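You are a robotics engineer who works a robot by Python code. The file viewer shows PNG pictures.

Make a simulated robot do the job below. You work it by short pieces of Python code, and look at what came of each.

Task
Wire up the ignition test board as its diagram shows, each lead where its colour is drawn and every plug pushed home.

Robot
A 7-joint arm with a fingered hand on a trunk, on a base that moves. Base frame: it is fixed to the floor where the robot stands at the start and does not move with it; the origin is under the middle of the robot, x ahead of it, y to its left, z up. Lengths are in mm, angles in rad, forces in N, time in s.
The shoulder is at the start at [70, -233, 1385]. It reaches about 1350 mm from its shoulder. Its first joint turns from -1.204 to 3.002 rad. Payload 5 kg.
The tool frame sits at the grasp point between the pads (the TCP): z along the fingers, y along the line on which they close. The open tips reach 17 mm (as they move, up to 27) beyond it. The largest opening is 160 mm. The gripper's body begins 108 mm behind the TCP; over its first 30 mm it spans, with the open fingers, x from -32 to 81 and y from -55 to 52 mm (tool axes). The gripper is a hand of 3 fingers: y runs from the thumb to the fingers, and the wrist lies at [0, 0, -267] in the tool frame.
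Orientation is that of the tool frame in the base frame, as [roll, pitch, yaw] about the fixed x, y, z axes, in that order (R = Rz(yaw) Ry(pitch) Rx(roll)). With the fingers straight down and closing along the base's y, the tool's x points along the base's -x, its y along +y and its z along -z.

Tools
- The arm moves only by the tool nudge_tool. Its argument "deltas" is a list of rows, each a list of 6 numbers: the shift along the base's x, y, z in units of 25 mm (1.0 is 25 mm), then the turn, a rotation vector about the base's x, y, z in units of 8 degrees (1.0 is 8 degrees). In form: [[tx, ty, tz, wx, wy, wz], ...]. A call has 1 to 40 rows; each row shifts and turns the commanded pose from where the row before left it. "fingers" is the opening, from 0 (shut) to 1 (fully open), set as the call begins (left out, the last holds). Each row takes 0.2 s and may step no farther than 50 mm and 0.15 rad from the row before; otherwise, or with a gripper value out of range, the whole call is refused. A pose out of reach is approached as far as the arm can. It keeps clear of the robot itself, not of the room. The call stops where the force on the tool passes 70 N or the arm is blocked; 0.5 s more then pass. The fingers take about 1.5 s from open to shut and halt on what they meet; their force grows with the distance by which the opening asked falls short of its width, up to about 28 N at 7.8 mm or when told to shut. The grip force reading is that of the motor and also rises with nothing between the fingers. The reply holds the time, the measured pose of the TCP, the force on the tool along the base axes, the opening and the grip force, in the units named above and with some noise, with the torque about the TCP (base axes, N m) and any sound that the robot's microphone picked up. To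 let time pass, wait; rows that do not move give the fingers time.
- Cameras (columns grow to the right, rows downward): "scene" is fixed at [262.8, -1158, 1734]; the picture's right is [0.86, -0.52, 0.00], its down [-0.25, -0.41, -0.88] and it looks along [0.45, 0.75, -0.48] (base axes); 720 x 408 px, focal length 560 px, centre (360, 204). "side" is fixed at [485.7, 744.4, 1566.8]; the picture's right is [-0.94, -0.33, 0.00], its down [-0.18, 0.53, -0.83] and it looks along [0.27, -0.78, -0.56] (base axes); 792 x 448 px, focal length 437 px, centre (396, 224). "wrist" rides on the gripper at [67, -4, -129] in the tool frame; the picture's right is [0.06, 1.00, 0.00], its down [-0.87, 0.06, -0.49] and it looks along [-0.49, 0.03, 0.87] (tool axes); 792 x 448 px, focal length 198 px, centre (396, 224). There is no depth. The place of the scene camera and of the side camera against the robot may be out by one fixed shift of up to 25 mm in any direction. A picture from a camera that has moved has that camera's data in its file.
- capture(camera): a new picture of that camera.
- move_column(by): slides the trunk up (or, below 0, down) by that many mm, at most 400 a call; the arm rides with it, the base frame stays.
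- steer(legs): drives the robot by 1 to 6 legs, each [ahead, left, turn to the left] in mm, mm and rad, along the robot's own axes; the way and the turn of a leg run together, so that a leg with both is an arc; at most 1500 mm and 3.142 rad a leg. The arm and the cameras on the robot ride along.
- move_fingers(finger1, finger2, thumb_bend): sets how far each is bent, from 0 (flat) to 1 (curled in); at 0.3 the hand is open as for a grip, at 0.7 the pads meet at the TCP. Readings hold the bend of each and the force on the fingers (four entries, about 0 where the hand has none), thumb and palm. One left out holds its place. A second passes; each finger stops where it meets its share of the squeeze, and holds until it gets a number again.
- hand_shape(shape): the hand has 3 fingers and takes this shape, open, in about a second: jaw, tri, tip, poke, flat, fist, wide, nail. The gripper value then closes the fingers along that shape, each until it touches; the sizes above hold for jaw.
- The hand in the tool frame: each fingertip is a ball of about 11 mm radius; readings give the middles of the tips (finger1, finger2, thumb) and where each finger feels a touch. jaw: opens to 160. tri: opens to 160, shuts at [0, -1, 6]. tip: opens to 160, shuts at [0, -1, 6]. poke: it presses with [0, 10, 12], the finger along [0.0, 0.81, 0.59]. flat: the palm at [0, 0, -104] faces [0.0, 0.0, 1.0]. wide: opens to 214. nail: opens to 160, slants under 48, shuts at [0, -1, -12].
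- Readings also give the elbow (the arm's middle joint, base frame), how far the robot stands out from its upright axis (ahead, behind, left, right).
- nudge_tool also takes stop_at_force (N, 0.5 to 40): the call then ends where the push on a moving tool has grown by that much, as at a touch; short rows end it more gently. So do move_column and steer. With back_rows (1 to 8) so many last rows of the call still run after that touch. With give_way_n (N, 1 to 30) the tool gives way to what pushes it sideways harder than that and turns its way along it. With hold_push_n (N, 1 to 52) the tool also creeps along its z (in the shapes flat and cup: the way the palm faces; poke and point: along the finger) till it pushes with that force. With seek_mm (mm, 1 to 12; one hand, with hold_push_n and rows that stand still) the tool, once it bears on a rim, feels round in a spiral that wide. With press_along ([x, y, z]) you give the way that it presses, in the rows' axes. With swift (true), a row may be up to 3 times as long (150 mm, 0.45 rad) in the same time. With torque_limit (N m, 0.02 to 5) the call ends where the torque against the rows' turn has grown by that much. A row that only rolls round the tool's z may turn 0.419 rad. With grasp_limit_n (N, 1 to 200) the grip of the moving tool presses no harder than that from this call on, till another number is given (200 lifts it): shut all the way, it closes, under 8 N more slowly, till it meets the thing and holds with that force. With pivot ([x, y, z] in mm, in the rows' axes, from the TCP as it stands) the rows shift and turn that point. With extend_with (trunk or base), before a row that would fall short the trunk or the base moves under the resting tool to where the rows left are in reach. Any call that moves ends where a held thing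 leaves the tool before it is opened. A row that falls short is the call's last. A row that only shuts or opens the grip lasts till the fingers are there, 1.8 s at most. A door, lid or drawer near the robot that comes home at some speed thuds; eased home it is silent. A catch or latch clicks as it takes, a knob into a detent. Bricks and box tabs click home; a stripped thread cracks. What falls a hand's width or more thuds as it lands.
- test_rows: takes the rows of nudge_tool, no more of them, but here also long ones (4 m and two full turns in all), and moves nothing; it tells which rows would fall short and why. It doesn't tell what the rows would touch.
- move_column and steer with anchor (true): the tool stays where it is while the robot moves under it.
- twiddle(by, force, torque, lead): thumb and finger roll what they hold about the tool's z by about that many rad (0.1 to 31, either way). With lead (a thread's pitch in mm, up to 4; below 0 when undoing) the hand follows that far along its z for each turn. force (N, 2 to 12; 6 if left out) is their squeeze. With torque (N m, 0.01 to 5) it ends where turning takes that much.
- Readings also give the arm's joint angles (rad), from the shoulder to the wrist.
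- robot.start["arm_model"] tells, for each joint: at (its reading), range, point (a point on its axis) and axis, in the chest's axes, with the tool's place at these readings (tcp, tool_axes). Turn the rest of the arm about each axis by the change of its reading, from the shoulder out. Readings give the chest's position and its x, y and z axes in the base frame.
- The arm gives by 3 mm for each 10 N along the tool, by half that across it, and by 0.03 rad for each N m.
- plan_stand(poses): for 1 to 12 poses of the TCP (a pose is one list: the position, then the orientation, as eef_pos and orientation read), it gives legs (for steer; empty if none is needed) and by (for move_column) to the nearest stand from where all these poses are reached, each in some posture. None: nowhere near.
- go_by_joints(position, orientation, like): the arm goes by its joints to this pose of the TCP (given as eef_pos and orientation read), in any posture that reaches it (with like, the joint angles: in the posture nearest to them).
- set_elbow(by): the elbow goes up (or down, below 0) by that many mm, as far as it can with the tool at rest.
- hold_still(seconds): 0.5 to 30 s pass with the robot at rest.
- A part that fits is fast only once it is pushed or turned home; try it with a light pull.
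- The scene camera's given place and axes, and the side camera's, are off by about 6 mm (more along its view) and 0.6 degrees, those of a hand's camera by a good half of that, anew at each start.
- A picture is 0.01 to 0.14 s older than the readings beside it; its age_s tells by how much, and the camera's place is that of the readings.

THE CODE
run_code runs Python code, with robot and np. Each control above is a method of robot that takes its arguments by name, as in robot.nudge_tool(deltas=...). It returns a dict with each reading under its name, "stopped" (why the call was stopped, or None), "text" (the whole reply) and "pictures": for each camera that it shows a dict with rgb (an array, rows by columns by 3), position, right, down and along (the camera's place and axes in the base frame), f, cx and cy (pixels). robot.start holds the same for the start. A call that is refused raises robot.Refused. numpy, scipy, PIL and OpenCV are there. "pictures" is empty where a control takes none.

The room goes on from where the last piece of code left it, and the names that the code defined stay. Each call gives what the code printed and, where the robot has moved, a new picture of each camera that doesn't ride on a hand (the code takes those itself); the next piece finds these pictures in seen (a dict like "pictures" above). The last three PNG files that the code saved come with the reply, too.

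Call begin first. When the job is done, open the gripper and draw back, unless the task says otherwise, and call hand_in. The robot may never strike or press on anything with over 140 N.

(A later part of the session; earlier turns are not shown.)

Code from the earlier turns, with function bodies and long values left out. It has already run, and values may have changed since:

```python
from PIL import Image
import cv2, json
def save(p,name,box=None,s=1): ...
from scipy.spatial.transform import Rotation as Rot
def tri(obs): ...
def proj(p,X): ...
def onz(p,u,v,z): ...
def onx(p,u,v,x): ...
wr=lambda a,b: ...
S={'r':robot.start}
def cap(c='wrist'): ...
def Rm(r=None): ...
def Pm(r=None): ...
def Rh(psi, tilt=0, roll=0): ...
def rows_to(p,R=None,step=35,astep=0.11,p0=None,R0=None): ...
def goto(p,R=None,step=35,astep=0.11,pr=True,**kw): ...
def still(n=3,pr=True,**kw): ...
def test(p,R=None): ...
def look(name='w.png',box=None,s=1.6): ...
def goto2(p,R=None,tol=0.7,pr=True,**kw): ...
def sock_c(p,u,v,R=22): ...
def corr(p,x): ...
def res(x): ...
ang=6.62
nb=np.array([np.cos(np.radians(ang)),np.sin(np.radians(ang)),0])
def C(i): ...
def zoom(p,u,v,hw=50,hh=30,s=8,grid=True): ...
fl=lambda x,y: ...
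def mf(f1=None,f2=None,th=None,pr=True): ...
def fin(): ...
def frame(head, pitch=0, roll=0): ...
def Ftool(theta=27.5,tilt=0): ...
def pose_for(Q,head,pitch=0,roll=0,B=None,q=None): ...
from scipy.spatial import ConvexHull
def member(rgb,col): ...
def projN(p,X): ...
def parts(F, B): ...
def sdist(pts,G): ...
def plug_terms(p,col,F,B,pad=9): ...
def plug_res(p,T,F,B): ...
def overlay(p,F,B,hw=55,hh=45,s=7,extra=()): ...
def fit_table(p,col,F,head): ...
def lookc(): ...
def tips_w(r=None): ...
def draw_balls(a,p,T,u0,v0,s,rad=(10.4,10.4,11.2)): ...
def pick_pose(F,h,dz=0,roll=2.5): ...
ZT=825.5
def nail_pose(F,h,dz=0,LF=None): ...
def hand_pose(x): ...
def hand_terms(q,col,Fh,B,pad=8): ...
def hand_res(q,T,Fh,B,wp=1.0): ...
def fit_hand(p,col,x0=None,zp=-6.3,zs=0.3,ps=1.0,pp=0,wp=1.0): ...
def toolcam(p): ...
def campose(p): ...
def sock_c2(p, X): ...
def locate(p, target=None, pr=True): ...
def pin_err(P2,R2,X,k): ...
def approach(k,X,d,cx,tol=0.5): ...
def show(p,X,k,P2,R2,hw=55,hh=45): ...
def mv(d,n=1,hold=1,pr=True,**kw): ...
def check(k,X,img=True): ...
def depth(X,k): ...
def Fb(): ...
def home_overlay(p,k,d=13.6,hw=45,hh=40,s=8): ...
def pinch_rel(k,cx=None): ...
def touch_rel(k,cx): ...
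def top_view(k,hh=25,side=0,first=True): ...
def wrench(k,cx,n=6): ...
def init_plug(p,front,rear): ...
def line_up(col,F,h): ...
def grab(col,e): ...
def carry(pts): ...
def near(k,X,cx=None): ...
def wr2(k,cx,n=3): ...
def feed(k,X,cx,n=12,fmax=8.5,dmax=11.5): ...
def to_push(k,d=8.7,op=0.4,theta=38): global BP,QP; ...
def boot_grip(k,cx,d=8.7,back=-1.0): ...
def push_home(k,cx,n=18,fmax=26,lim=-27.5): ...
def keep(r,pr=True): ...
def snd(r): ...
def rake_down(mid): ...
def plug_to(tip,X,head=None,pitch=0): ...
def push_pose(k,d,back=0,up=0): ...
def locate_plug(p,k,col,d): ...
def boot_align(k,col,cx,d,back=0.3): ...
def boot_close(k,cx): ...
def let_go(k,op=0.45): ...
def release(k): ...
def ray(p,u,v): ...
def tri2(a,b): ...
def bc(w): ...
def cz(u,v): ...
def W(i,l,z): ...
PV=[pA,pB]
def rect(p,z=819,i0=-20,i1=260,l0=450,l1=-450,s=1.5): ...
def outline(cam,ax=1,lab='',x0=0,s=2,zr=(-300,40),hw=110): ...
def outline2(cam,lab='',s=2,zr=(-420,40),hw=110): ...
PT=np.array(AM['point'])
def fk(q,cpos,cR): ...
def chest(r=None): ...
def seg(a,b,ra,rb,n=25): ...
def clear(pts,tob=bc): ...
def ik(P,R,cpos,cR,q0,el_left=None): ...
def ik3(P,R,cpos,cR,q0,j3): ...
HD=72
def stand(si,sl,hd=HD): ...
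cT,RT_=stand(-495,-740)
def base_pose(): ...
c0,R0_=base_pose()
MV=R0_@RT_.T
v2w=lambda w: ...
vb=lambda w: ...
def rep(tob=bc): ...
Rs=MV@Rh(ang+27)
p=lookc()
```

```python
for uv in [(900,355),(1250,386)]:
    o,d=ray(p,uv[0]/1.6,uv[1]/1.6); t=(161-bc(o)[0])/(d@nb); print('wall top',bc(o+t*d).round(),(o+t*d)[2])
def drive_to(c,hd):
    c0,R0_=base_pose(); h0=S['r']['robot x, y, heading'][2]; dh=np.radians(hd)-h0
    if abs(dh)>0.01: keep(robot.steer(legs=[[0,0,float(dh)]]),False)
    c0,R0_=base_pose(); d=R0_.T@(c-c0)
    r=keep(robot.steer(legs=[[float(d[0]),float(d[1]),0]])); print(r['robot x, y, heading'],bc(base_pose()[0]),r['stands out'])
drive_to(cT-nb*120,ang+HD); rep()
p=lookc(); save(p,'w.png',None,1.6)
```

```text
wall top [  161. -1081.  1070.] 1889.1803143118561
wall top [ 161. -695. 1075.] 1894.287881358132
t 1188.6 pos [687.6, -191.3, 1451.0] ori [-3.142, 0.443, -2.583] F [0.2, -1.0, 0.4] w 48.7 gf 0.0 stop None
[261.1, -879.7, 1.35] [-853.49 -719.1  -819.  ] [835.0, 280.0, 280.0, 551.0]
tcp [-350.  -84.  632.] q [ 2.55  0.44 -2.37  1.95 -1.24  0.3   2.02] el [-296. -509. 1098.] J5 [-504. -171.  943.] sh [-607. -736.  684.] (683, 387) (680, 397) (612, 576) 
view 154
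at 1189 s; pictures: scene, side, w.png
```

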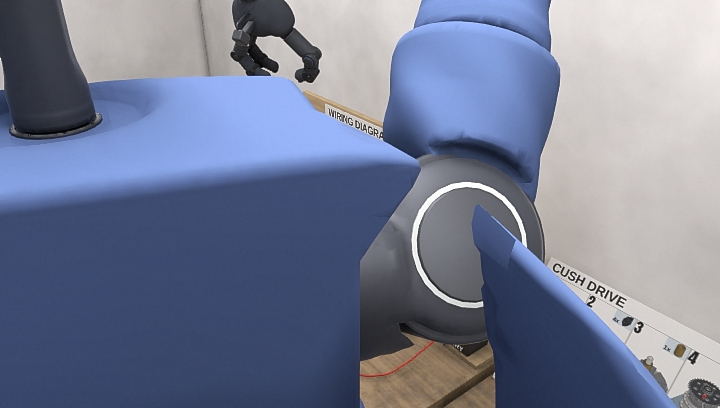

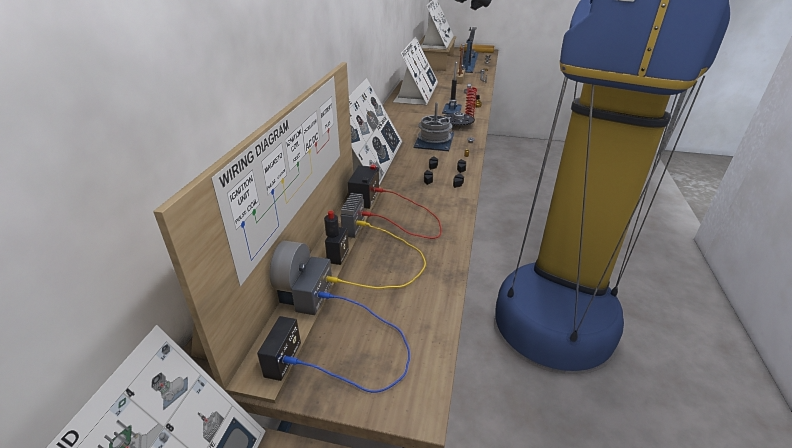

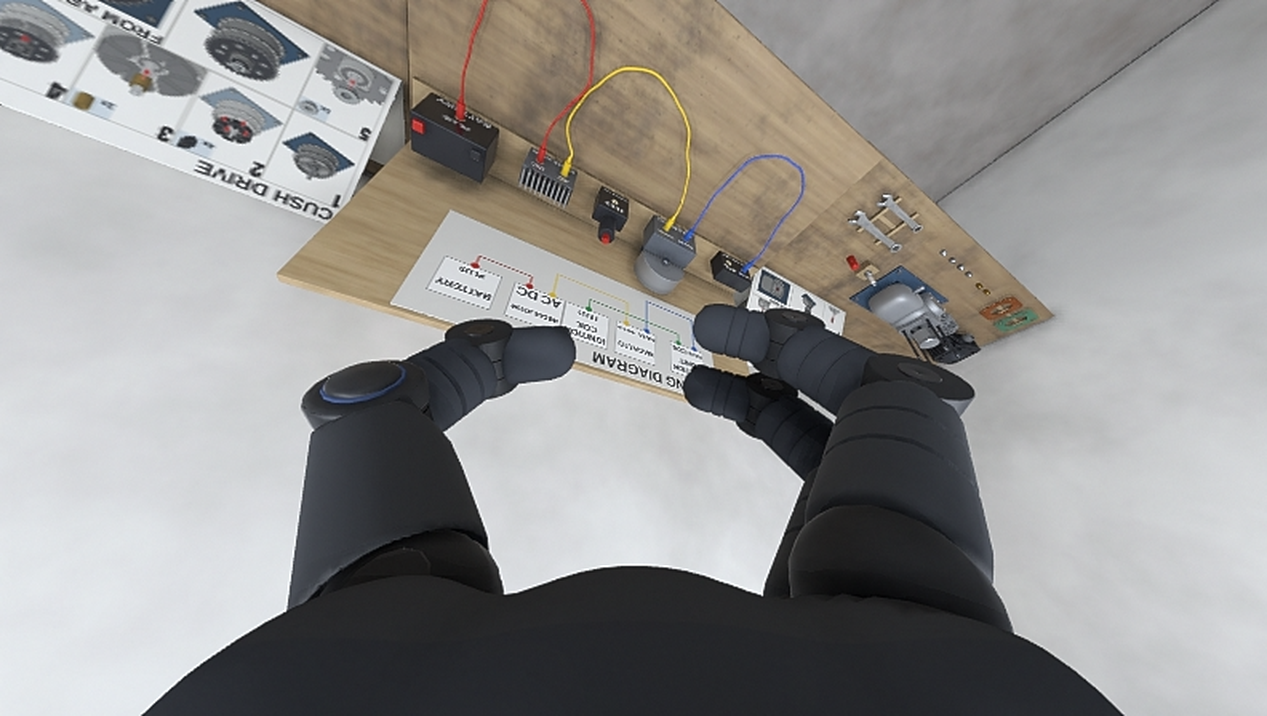

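```python
drive_to(cT-nb*4,ang+HD); rep()
Rs=Rh(ang+27)
goto(W(-100,-280,1400),Rs,pr=False); rep()
goto2(W(70,-280,1300),Rs,pr=False,tol=2,step=20); still(3,False); rep()
p=lookc()
def draw(p,lines,pts=(),s=1.6,g=0.7):
    a=np.array(Image.fromarray(p['rgb']).resize((int(792*s),int(448*s)),Image.LANCZOS)); a=(255*(a/255.)**g).astype(np.uint8)
    for A,B_ in lines:
        for t in np.linspace(0,1,60):
            w=A+(B_-A)*t
            if (w-p['position'])@p['along']>20:
                u,v=proj(p,w)*s; cv2.circle(a,(int(round(u)),int(round(v))),1,(255,0,0),-1)
    for w in pts:
        u,v=proj(p,w)*s; cv2.drawMarker(a,(int(round(u)),int(round(v))),(255,0,255),cv2.MARKER_CROSS,7,1)
    return a
LN=[(W(0,-425,1225),W(0,425,1225)),(W(18,-425,1225),W(18,425,1225)),(W(18,-333,819),W(18,354,819)),(W(151,-420,819),W(151,435,819)),(W(18,-333,819),W(121,-333,819))]
Image.fromarray(draw(p,LN,[W(105.7,-292,825),W(54,301,825)])).save('w.png')
```

```text
t 1190.9 pos [782.1, -180.1, 1454.2] ori [-3.139, 0.447, -2.563] F [-0.8, 0.6, 0.0] w 48.7 gf 0.1 stop None
[371.4, -880.7, 1.365] [-744.04 -732.81 -819.  ] [834.0, 280.0, 280.0, 544.0]
tcp [-255.  -84.  635.] q [ 2.55  0.44 -2.37  1.96 -1.24  0.3   2.03] el [-194. -507. 1101.] J5 [-409. -174.  945.] sh [-497. -739.  686.] (652, 285) (629, 295) (552, 481) 
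tcp [ -91. -282.  579.] q [ 2.68  0.96 -2.52  1.98 -1.4   0.52  1.56] el [  -7. -708.  972.] J5 [-131. -303.  928.] sh [-491. -742.  684.] (496, 98) (492, 108) (410, 212) 
tcp [  71. -280.  482.] q [ 2.51  1.07 -2.57  1.71 -1.4   0.37  1.24] el [  34. -707.  892.] J5 [  37. -285.  836.] sh [-491. -742.  684.] (416, 57) (385, 67) (308, 51) 
view 155
at 1199 s; pictures: scene, side, w.png
```

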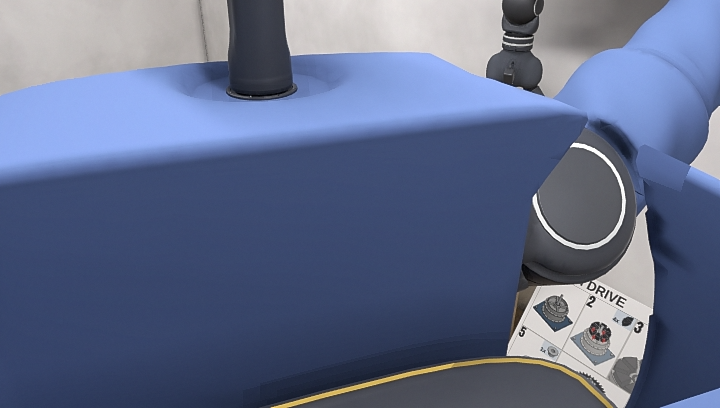

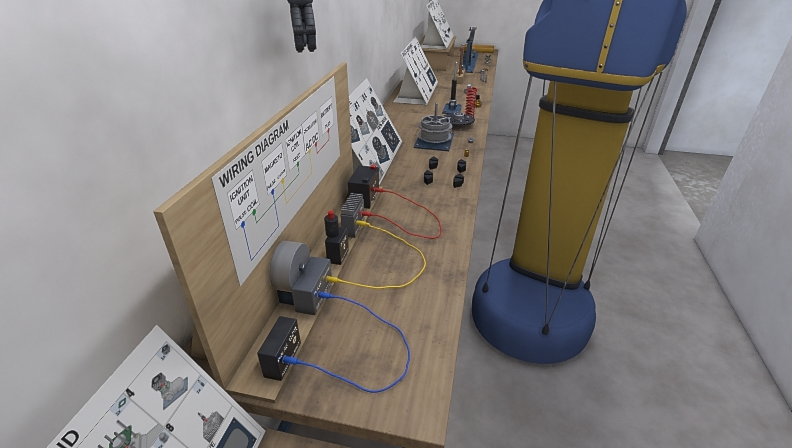

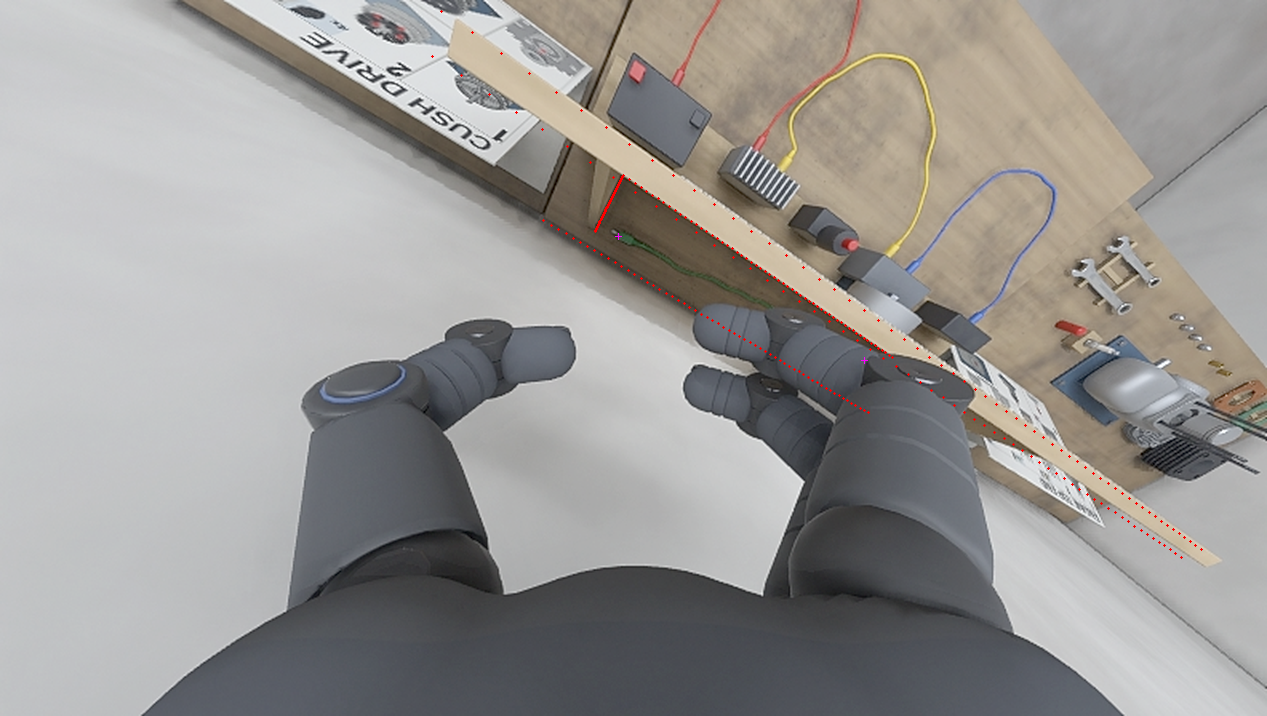

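```python
pN=p
def zz(q,uv,hw=16,s=10):
    a=zoom(q,uv[0],uv[1],hw,hw,s); return (255*(a/255.)**0.7).astype(np.uint8)
LM={'tfr':W(0,-425,1225),'tfl':W(0,425,1225),'plugR':W(105,-278,826),'bat':None}
rows=[]
for q in [PV[1],PV[2],PV[3],pN]:
    row=[]
    for w in [W(8,-422,1225),W(105,-278,826),W(121,-338,819),W(151,-420,819)]:
        row.append(zz(q,proj(q,w),16,10))
    rows.append(np.hstack(row))
Image.fromarray(np.vstack(rows)).save('m.png')
```

```text
at 1199 s; pictures: m.png
```

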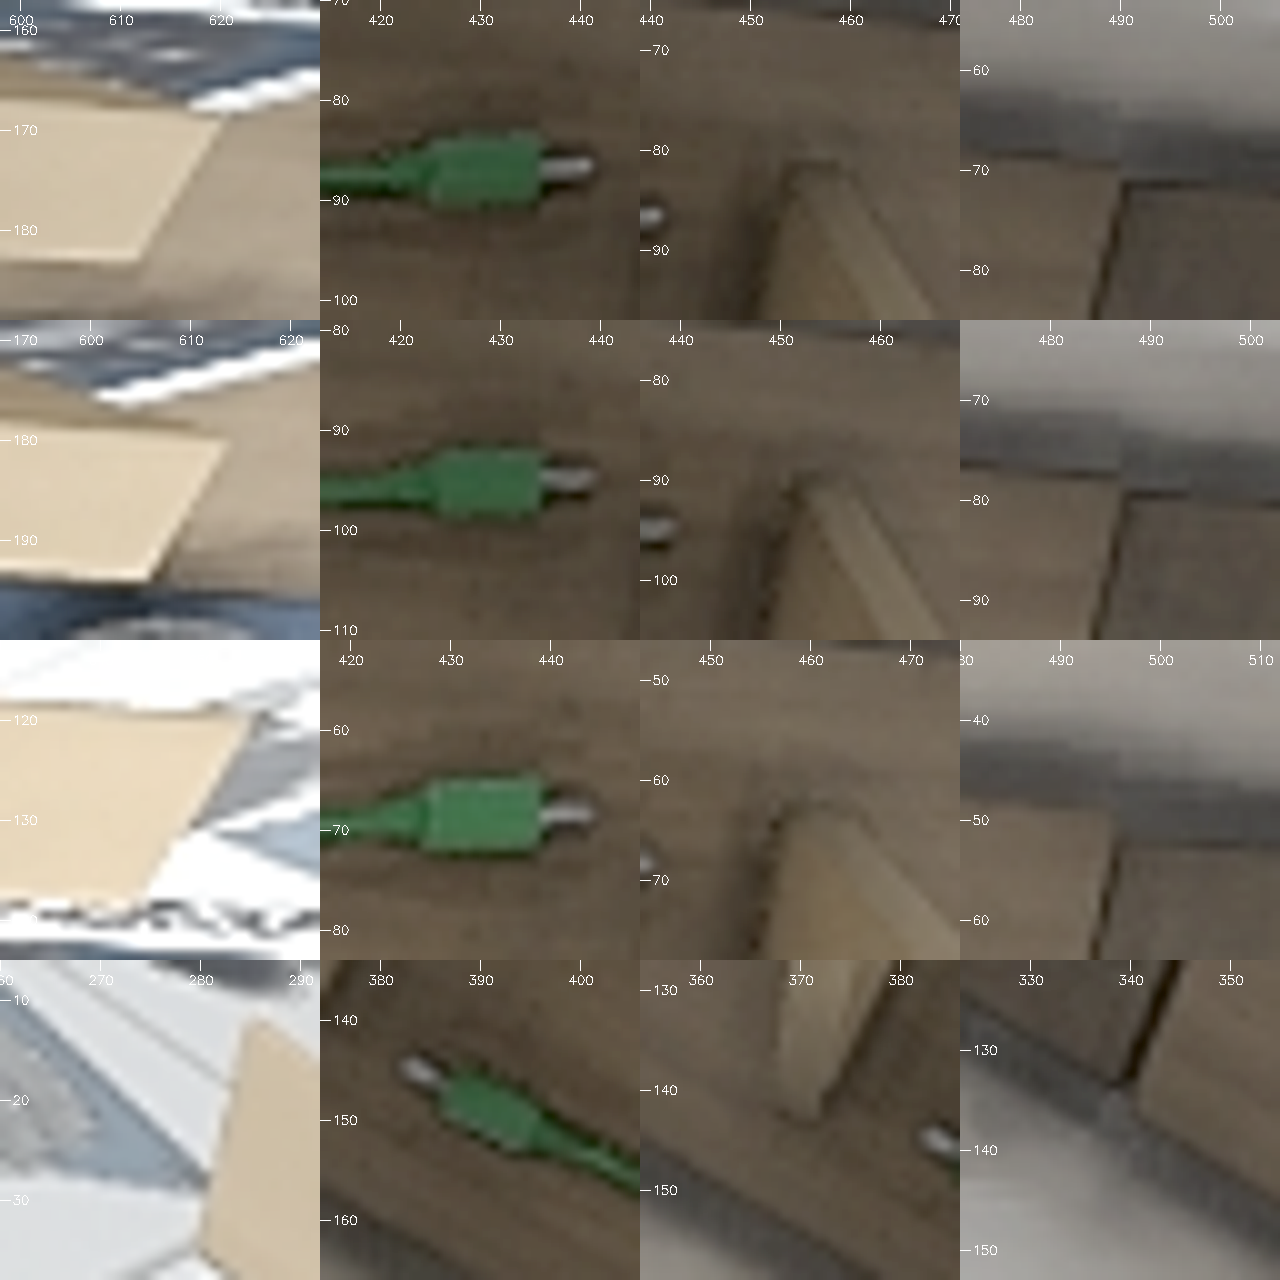

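```python
obs={0:(PV[1],dict(tb=(620.2,169.2),tf=(611.8,183.2),bf=(436,86.8),br=(424.7,87.5),bc=(490.3,69.3))),
1:(PV[2],dict(tb=(613.7,180.2),tf=(606,194.2),bf=(434.2,95),br=(423.3,95.8),bc=(487,78.3))),
2:(pN,dict(tb=(279.6,35),tf=(285,11),bf=(386.7,147),br=(395.3,151.3),bc=(340,134.5),lf=(1221/1.6,561/1.6),lb=(1209/1.6,567/1.6)))}
for i,(q,d) in obs.items():
    print(i,bc(q['position']).round(1),{k_:bc(onz(q,*uv,1225 if k_[0] in 'tl' else (819 if k_=='bc' else 825.5)))[:2].round(1).tolist() for k_,uv in d.items()})
a=rect(pN,i0=-220,i1=180,l0=470,l1=-450,s=1.5); b=rect(PV[0],i0=-220,i1=180,l0=470,l1=-450,s=1.5)
Image.fromarray(np.vstack([a,b])).save('m.png')
```

```text
0 [  48.1 -194.6  608.4] {'tb': [12.3, -425.4], 'tf': [-2.4, -425.8], 'bf': [106.3, -290.8], 'br': [102.9, -262.7], 'bc': [151.1, -418.3]}
1 [  57.5 -196.2  607.5] {'tb': [12.6, -426.2], 'tf': [-2.7, -427.1], 'bf': [107.1, -292.0], 'br': [103.6, -264.5], 'bc': [151.0, -418.9]}
2 [  12.4 -313.5  612.9] {'tb': [14.2, -418.3], 'tf': [-1.3, -418.3], 'bf': [103.5, -292.3], 'br': [101.1, -265.0], 'bc': [142.8, -422.3], 'lf': [-2.0, 476.7], 'lb': [10.4, 481.1]}
at 1199 s; pictures: m.png
```

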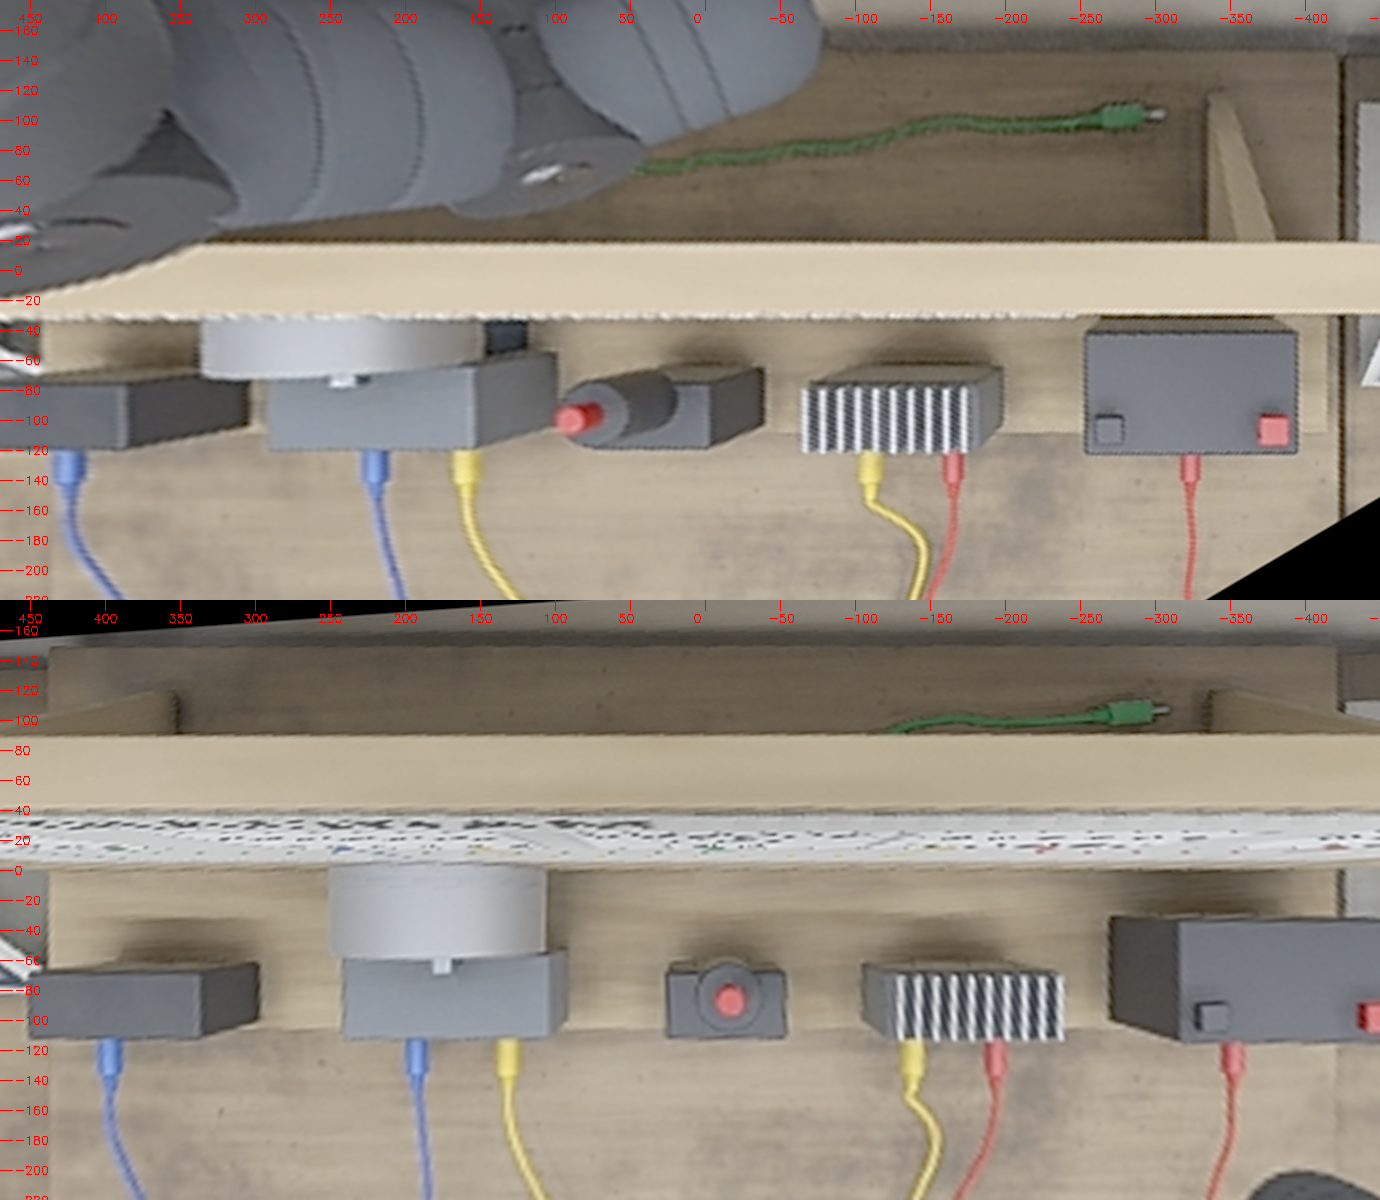

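```python
goto2(W(95,-270,1280),Rs,pr=False,tol=1.5,step=8); still(2,False); rep(); print(Fb())
r=keep(robot.nudge_tool(deltas=[list(nb*1.5/25)+[0,0,0]]*15,stop_at_force=2)); rep(); fin(); print(bc(Pm()),r['wrist_torque'])
if r.get('touch'):
    for t in r['touch']:
        if t is not None: print('touch at',bc(Pm()+Rm()@np.array(t)))
mv([-8,0,0],2,1,pr=False); print(bc(Pm()),Fb())
```

```text
tcp [  95. -270.  460.] q [ 2.46  1.07 -2.57  1.65 -1.36  0.36  1.2 ] el [  35. -695.  882.] J5 [  61. -275.  815.] sh [-491. -742.  684.] (407, 56) (365, 54) (291, 28) 
[-0.01  0.   -0.04]
t 1204.3 pos [1169.0, -320.8, 1279.0] ori [-3.139, 0.005, -2.551] F [-0.6, 0.2, 0.3] w 48.7 gf 0.0 stop stopped in row 13: the force on the tool changed by as much as was asked; the commanded pose now lies on the row's line, as far along as the tool got
tcp [ 113. -269.  460.] q [ 2.45  1.06 -2.57  1.61 -1.36  0.36  1.16] el [  36. -692.  880.] J5 [  77. -273.  814.] sh [-491. -742.  684.] (405, 55) (367, 38) (295, 11) stopped in row 13: the force on the tool changed by as much as was asked; the commanded pose now lies on the row's line, as far along as the tool got
  bend [0.62, 0.62, 0.46] tips [[15.9, 33.5, -11.4], [-15.1, 35.0, -10.6], [0.4, -35.2, -12.8]] ff [0.1, 0.0, 0.1, 0.0, 0.8, 0.0] gf 0.0 F [-0.6, 0.2, 0.3] {'touch': [None, None, [-13.0, -80.1, -59.3]]}
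[ 112.79 -268.59  460.  ] [0.02, -0.02, -0.03]
touch at [ 160.65 -333.88  519.57]
[ 104.49 -268.94  460.8 ] [0.31 0.06 0.3 ]
at 1205 s; pictures: scene, side
```

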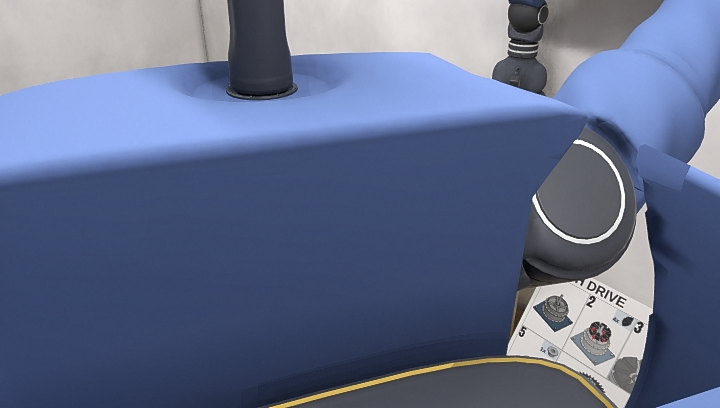

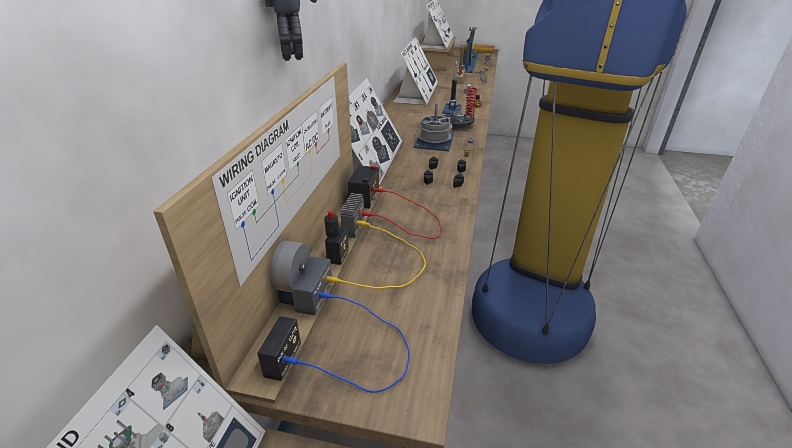

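```python
def clear(pts,tob=bc):
    B=np.array([tob(x) for x in pts])
    parts={'upper':seg(B[1],B[3],75,62),'elbow':np.r_[B[3],70][None],'fore':seg(B[3],B[4],60,46),'link':seg(B[4],B[5],46,39,8),'cuff':seg(B[5],B[5]+(B[7]-B[5])*0.38,39,33,6)}
    out={}
    for k_,s in parts.items():
        dx=np.maximum(np.maximum(s[:,0]-16,0-s[:,0]),0); dz=np.maximum(s[:,2]-418,0)
        out[k_]=(round(float((np.hypot(dx,dz)-s[:,3]).min())),round(float((160.5-s[:,0]-s[:,3]).min())))
    return out
goto2(W(98,-260,1160),Rs,pr=False,tol=1.5,step=8,stop_at_force=3); still(2,False); rep(); print(Fb())
r=keep(robot.nudge_tool(deltas=[list(-nb*1.5/25)+[0,0,0]]*17,stop_at_force=2)); rep(); fin(); print(bc(Pm()),r['wrist_torque'])
if r.get('touch'):
    for t in r['touch']:
        if t is not None: print('touch at',bc(Pm()+Rm()@np.array(t)))
goto2(W(102,-260,1160),Rs,pr=False,tol=1.0,step=6); still(2,False); print(bc(Pm()),Fb())
p=lookc(); Image.fromarray(draw(p,[(W(15,-420,1236),W(15,425,1236)),(W(15,-333,819),W(15,354,819)),(W(149,-420,819),W(149,435,819))],[W(105,-292,825)])).save('w.png')
```

```text
tcp [  98. -259.  341.] q [ 2.13  1.14 -2.34  1.62 -1.32  0.21  1.19] el [  59. -675.  796.] J5 [  77. -260.  700.] sh [-491. -742.  687.] (311, 32) (243, 37) (168, 25) 
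[ 0.1  -0.06 -0.25]
t 1216.2 pos [1128.8, -315.4, 1161.5] ori [-3.138, -0.004, -2.553] F [2.0, 0.8, -1.5] w 48.7 gf 0.1 stop stopped in row 17: the force on the tool changed by as much as was asked; the commanded pose now lies on the row's line, as far along as the tool got
tcp [  73. -259.  342.] q [ 2.13  1.14 -2.32  1.67 -1.33  0.19  1.24] el [  59. -676.  796.] J5 [  55. -261.  702.] sh [-491. -741.  687.] (310, 31) (240, 41) (161, 48) stopped in row 17: the force on the tool changed by as much as was asked; the commanded pose now lies on the row's line, as far along as the tool got
  bend [0.62, 0.62, 0.46] tips [[15.9, 33.5, -11.4], [-15.1, 35.0, -10.6], [0.4, -35.2, -12.8]] ff [1.4, 0.0, 0.0, 0.1, 0.1, 0.1] gf 0.1 F [2.0, 0.8, -1.5] {'touch': [[25.7, 79.9, -60.1], None, None]}
[  73.48 -258.59  342.5 ] [-0.01, 0.06, -0.09]
touch at [  14.31 -198.88  402.41]
[ 102.45 -259.64  341.1 ] [-0.14 -0.32 -0.18]
view 156
at 1219 s; pictures: scene, side, w.png
```

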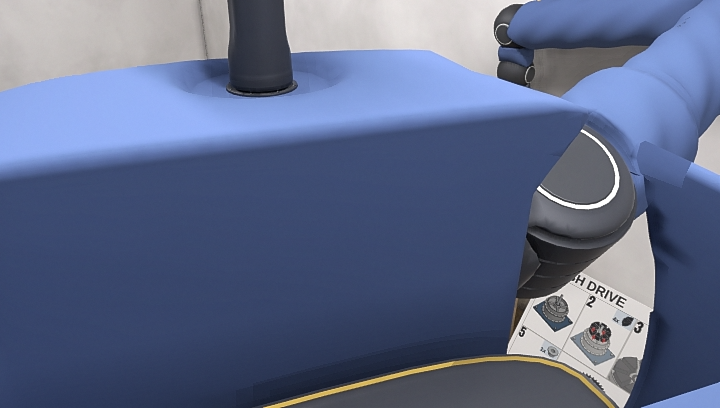

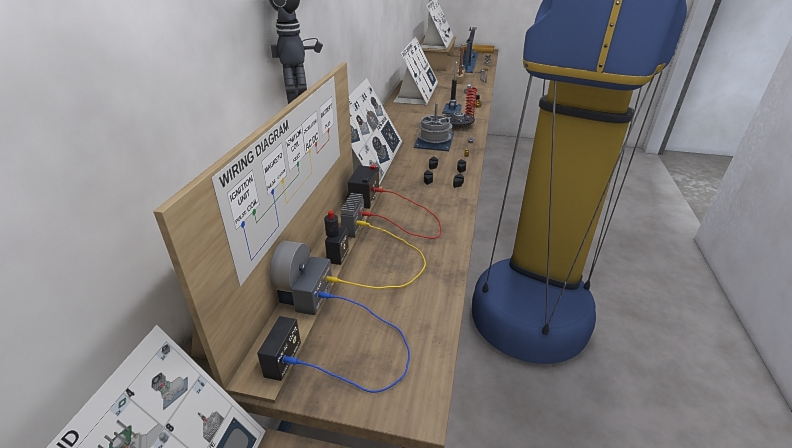

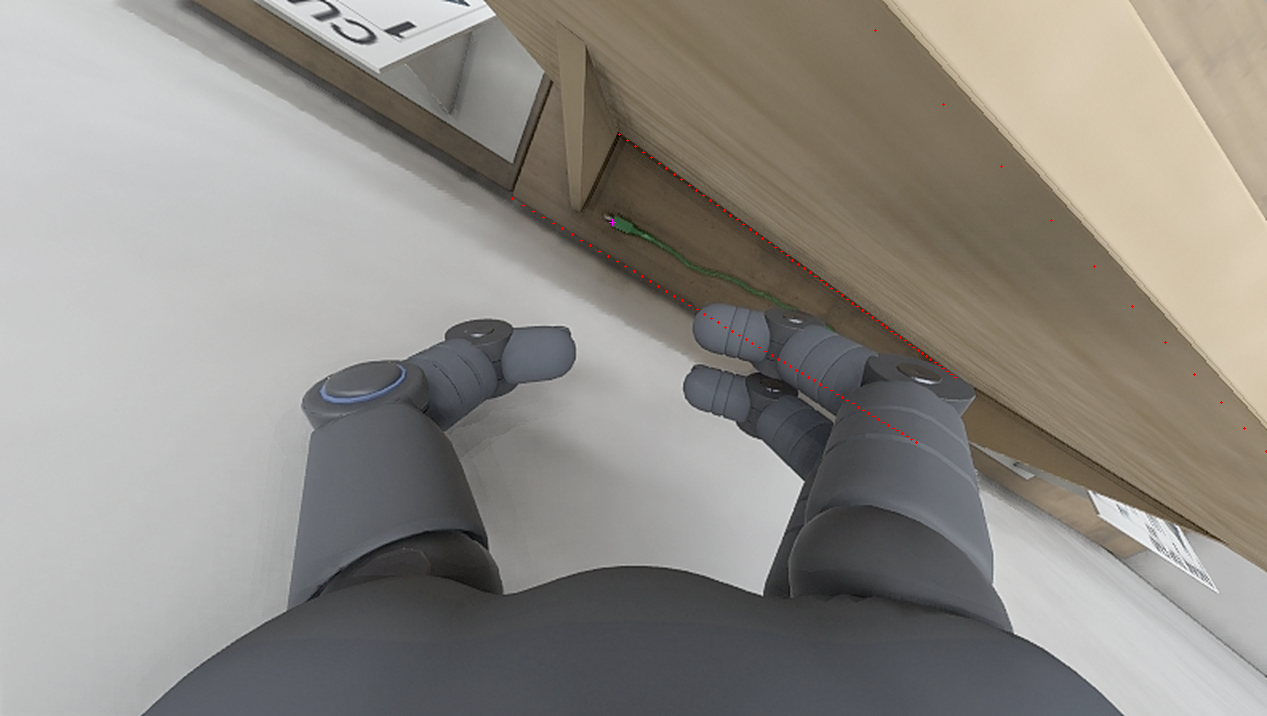

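```python
def slot(P,R,dz=25,step=6,minc=9,pr=True):
    P0=Pm(); n=max(1,int(np.ceil(np.linalg.norm(P-P0)/dz)))
    for i in range(1,n+1):
        r=goto(P0+(P-P0)*i/n,R,step=step,astep=0.04,pr=False,stop_at_force=3)
        c=rep(); m=min(min(v) for v in c.values())
        if r['stopped'] or m<minc: print('HALT',m,r['ft_force'],r.get('touch')); return False
    return True
ok=slot(W(102,-250,980),Rs,dz=30)
still(2,False); print(Fb())
p=lookc(); Image.fromarray(draw(p,[(W(15,-333,819),W(15,354,819)),(W(149,-420,819),W(149,435,819))],[W(105,-292,825)])).save('w.png')
```

```text
tcp [ 103. -260.  317.] q [ 2.08  1.15 -2.31  1.61 -1.3   0.18  1.2 ] el [  62. -674.  781.] J5 [  84. -262.  676.] sh [-491. -741.  687.] (296, 29) (221, 30) (147, 20) 
tcp [ 103. -256.  289.] q [ 2.04  1.14 -2.31  1.6  -1.26  0.17  1.19] el [  63. -665.  771.] J5 [  86. -257.  649.] sh [-491. -741.  681.] (286, 28) (195, 28) (124, 19) 
tcp [ 101. -256.  263.] q [ 1.93  1.15 -2.22  1.58 -1.25  0.13  1.18] el [  66. -663.  750.] J5 [  88. -257.  623.] sh [-491. -740.  688.] (266, 24) (171, 26) (101, 21) 
tcp [ 100. -254.  239.] q [ 1.89  1.15 -2.22  1.57 -1.21  0.12  1.18] el [  65. -657.  741.] J5 [  88. -256.  599.] sh [-491. -740.  688.] (256, 26) (149, 27) (82, 22) 
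tcp [ 104. -253.  214.] q [ 1.81  1.15 -2.16  1.55 -1.2   0.1   1.17] el [  68. -652.  723.] J5 [  94. -254.  575.] sh [-491. -740.  688.] (240, 23) (129, 20) (69, 18) 
tcp [ 102. -252.  186.] q [ 1.76  1.13 -2.16  1.53 -1.16  0.09  1.17] el [  67. -645.  712.] J5 [  92. -254.  546.] sh [-491. -739.  688.] (228, 23) (103, 22) (53, 21) 
tcp [ 103. -248.  161.] q [ 1.72  1.12 -2.15  1.5  -1.12  0.08  1.16] el [  65. -634.  701.] J5 [  94. -249.  522.] sh [-491. -739.  688.] (217, 25) (84, 20) (48, 19) 
[-0.07 -0.15  0.01]
view 157
at 1231 s; pictures: scene, side, w.png
```

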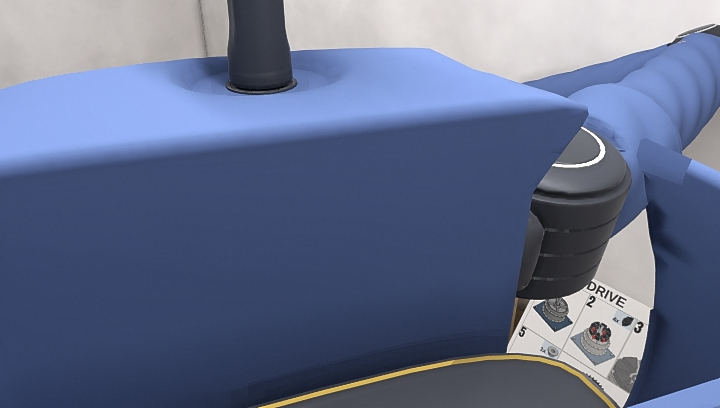

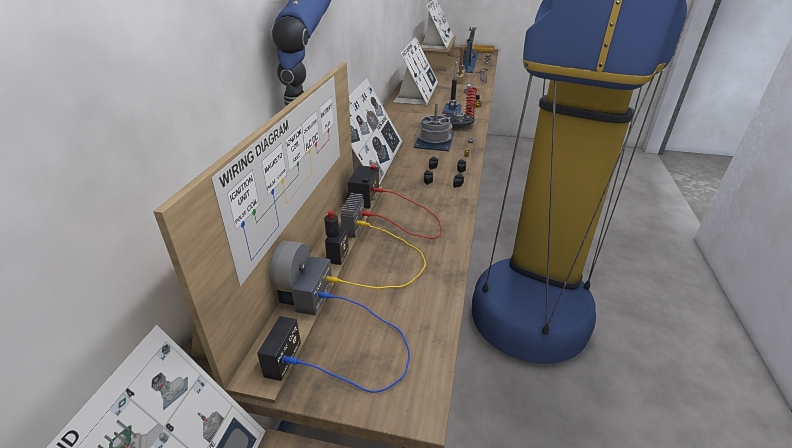

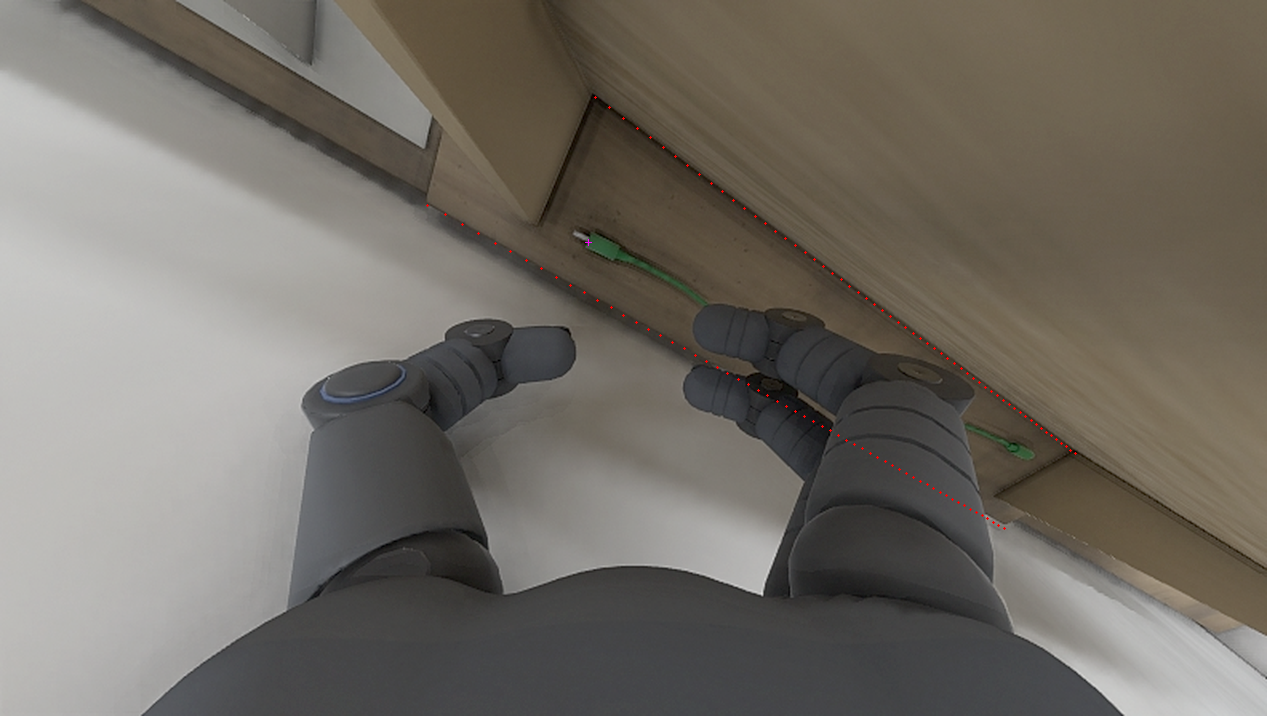

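```python
ok=slot(W(102,-250,854),Rs,dz=20)
still(2,False); print(Fb())
p=lookc(); Image.fromarray(draw(p,[(W(15,-333,819),W(15,354,819)),(W(149,-420,819),W(149,435,819))],[W(105,-292,825)])).save('w.png')
```

```text
tcp [ 103. -248.  142.] q [ 1.7   1.11 -2.18  1.49 -1.09  0.09  1.17] el [  64. -628.  695.] J5 [  93. -249.  503.] sh [-490. -740.  685.] (211, 27) (69, 21) (44, 20) 
tcp [ 102. -249.  125.] q [ 1.67  1.1  -2.17  1.48 -1.06  0.08  1.17] el [  64. -625.  686.] J5 [  94. -251.  486.] sh [-490. -740.  685.] (202, 27) (57, 21) (41, 20) 
tcp [ 104. -251.  108.] q [ 1.64  1.1  -2.17  1.46 -1.03  0.08  1.16] el [  62. -622.  679.] J5 [  96. -254.  469.] sh [-490. -740.  685.] (195, 29) (48, 19) (40, 18) 
tcp [ 102. -248.   88.] q [ 1.59  1.08 -2.15  1.44 -1.    0.07  1.16] el [  60. -611.  672.] J5 [  94. -250.  449.] sh [-489. -740.  696.] (188, 30) (38, 20) (36, 20) 
tcp [ 101. -249.   72.] q [ 1.56  1.07 -2.15  1.42 -0.98  0.08  1.16] el [  58. -605.  664.] J5 [  94. -249.  433.] sh [-489. -740.  696.] (180, 33) (34, 20) (34, 20) 
tcp [ 102. -251.   53.] q [ 1.52  1.06 -2.15  1.39 -0.96  0.08  1.15] el [  55. -601.  654.] J5 [  95. -252.  413.] sh [-489. -740.  696.] (169, 36) (30, 19) (33, 19) 
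tcp [ 101. -250.   36.] q [ 1.49  1.04 -2.14  1.37 -0.94  0.07  1.14] el [  53. -592.  645.] J5 [  93. -249.  396.] sh [-489. -740.  696.] (160, 38) (24, 22) (31, 22) 
[-0.   -0.11 -0.27]
view 158
at 1240 s; pictures: scene, side, w.png
```

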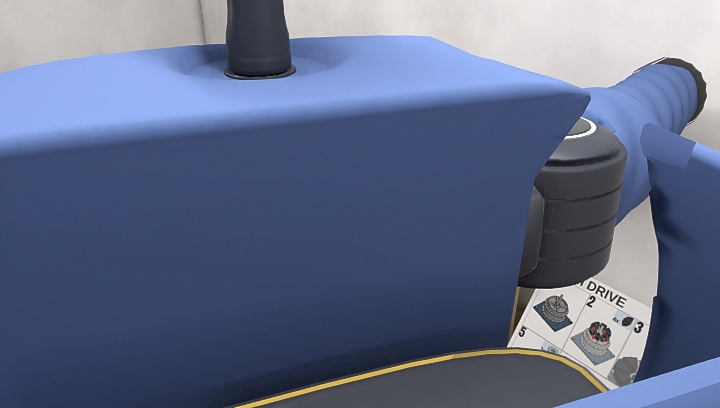

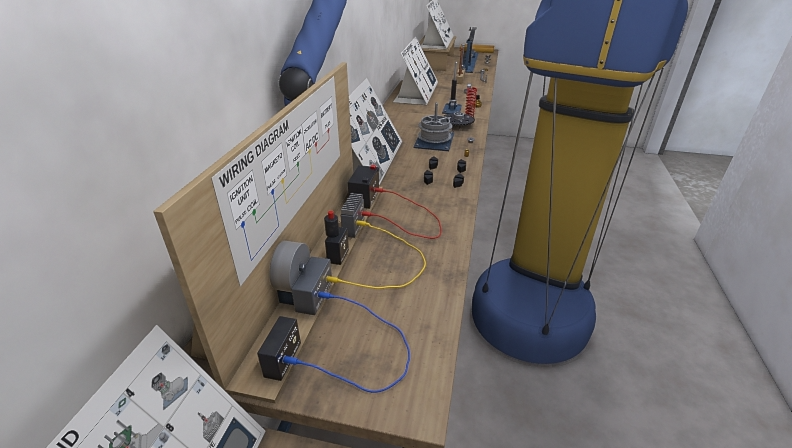

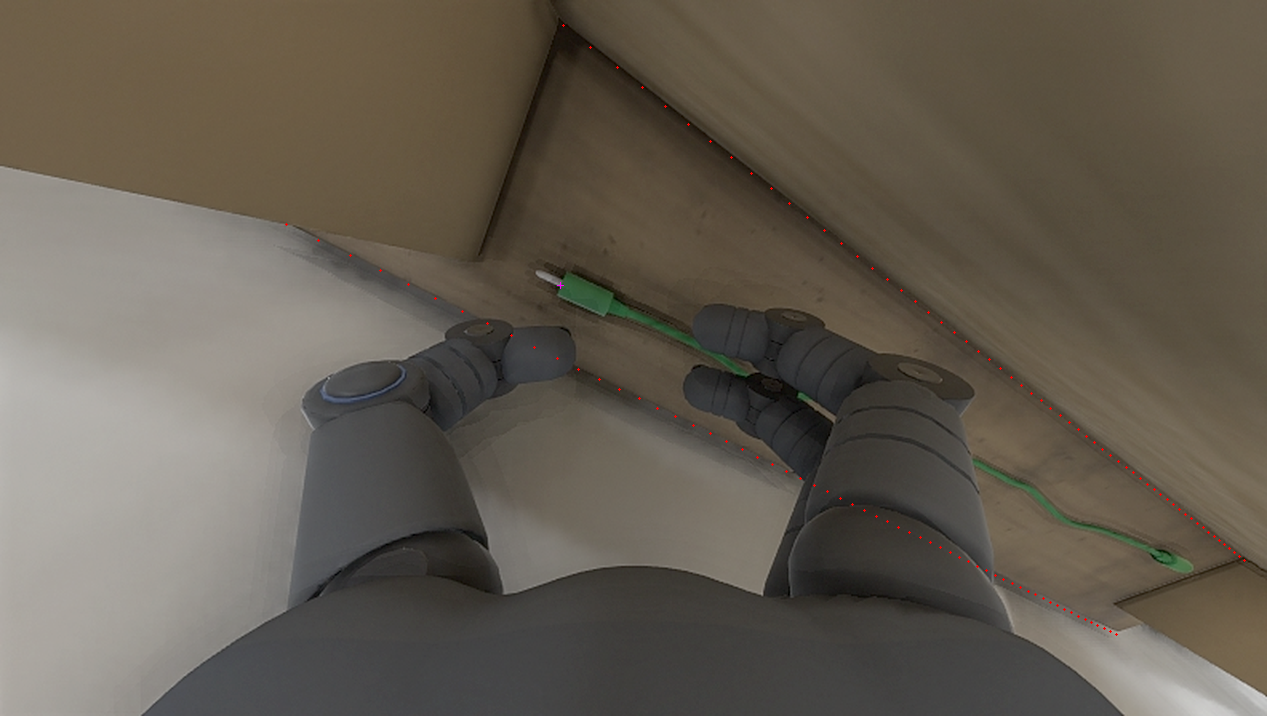

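```python
_member=member
def member(c,col):
    if col!='g': return _member(c,col)
    a=c.astype(float); return np.clip(((a[...,1]-a[...,0])/(a[...,1]+a[...,0]+6)+0.06)/0.30,0,1)
print(p['rgb'][183,366],p['rgb'][165,366],p['rgb'][225,335])
F,h=fit_table(p,'g',W(105,-292,ZT),ang-84); print(bc(F),h-ang)
def plan(p,F=None,h=None,tips=(),i0=10,i1=165,l0=-150,l1=-360,s=5):
    a=rect(p,z=823,i0=i0,i1=i1,l0=l0,l1=l1,s=s)
    px=lambda w: (int(round((l0-bc(w)[1])*s)),int(round((i1-bc(w)[0])*s)))
    if F is not None:
        for x in parts(F,frame(h)):
            q=np.array([px(w) for w in x]); cv2.polylines(a,[q[ConvexHull(q).vertices].astype(np.int32)],True,(255,255,0),1)
    for w in tips: cv2.circle(a,px(w),11*s,(255,0,255),1)
    return a
Image.fromarray(plan(p,F,h,tips_w())).save('w.png'); Image.fromarray((255*(overlay(p,F,frame(h))/255.)**0.6).astype(np.uint8)).save('m.png')
```

```text
[30 61 32] [43 35 24] [36 37 39]
fit g [1162.28 -344.35  -77.22] cost 11.3
[ 103.4  -291.21    6.5 ] -83.83904970843967
at 1240 s; pictures: w.png, m.png
```

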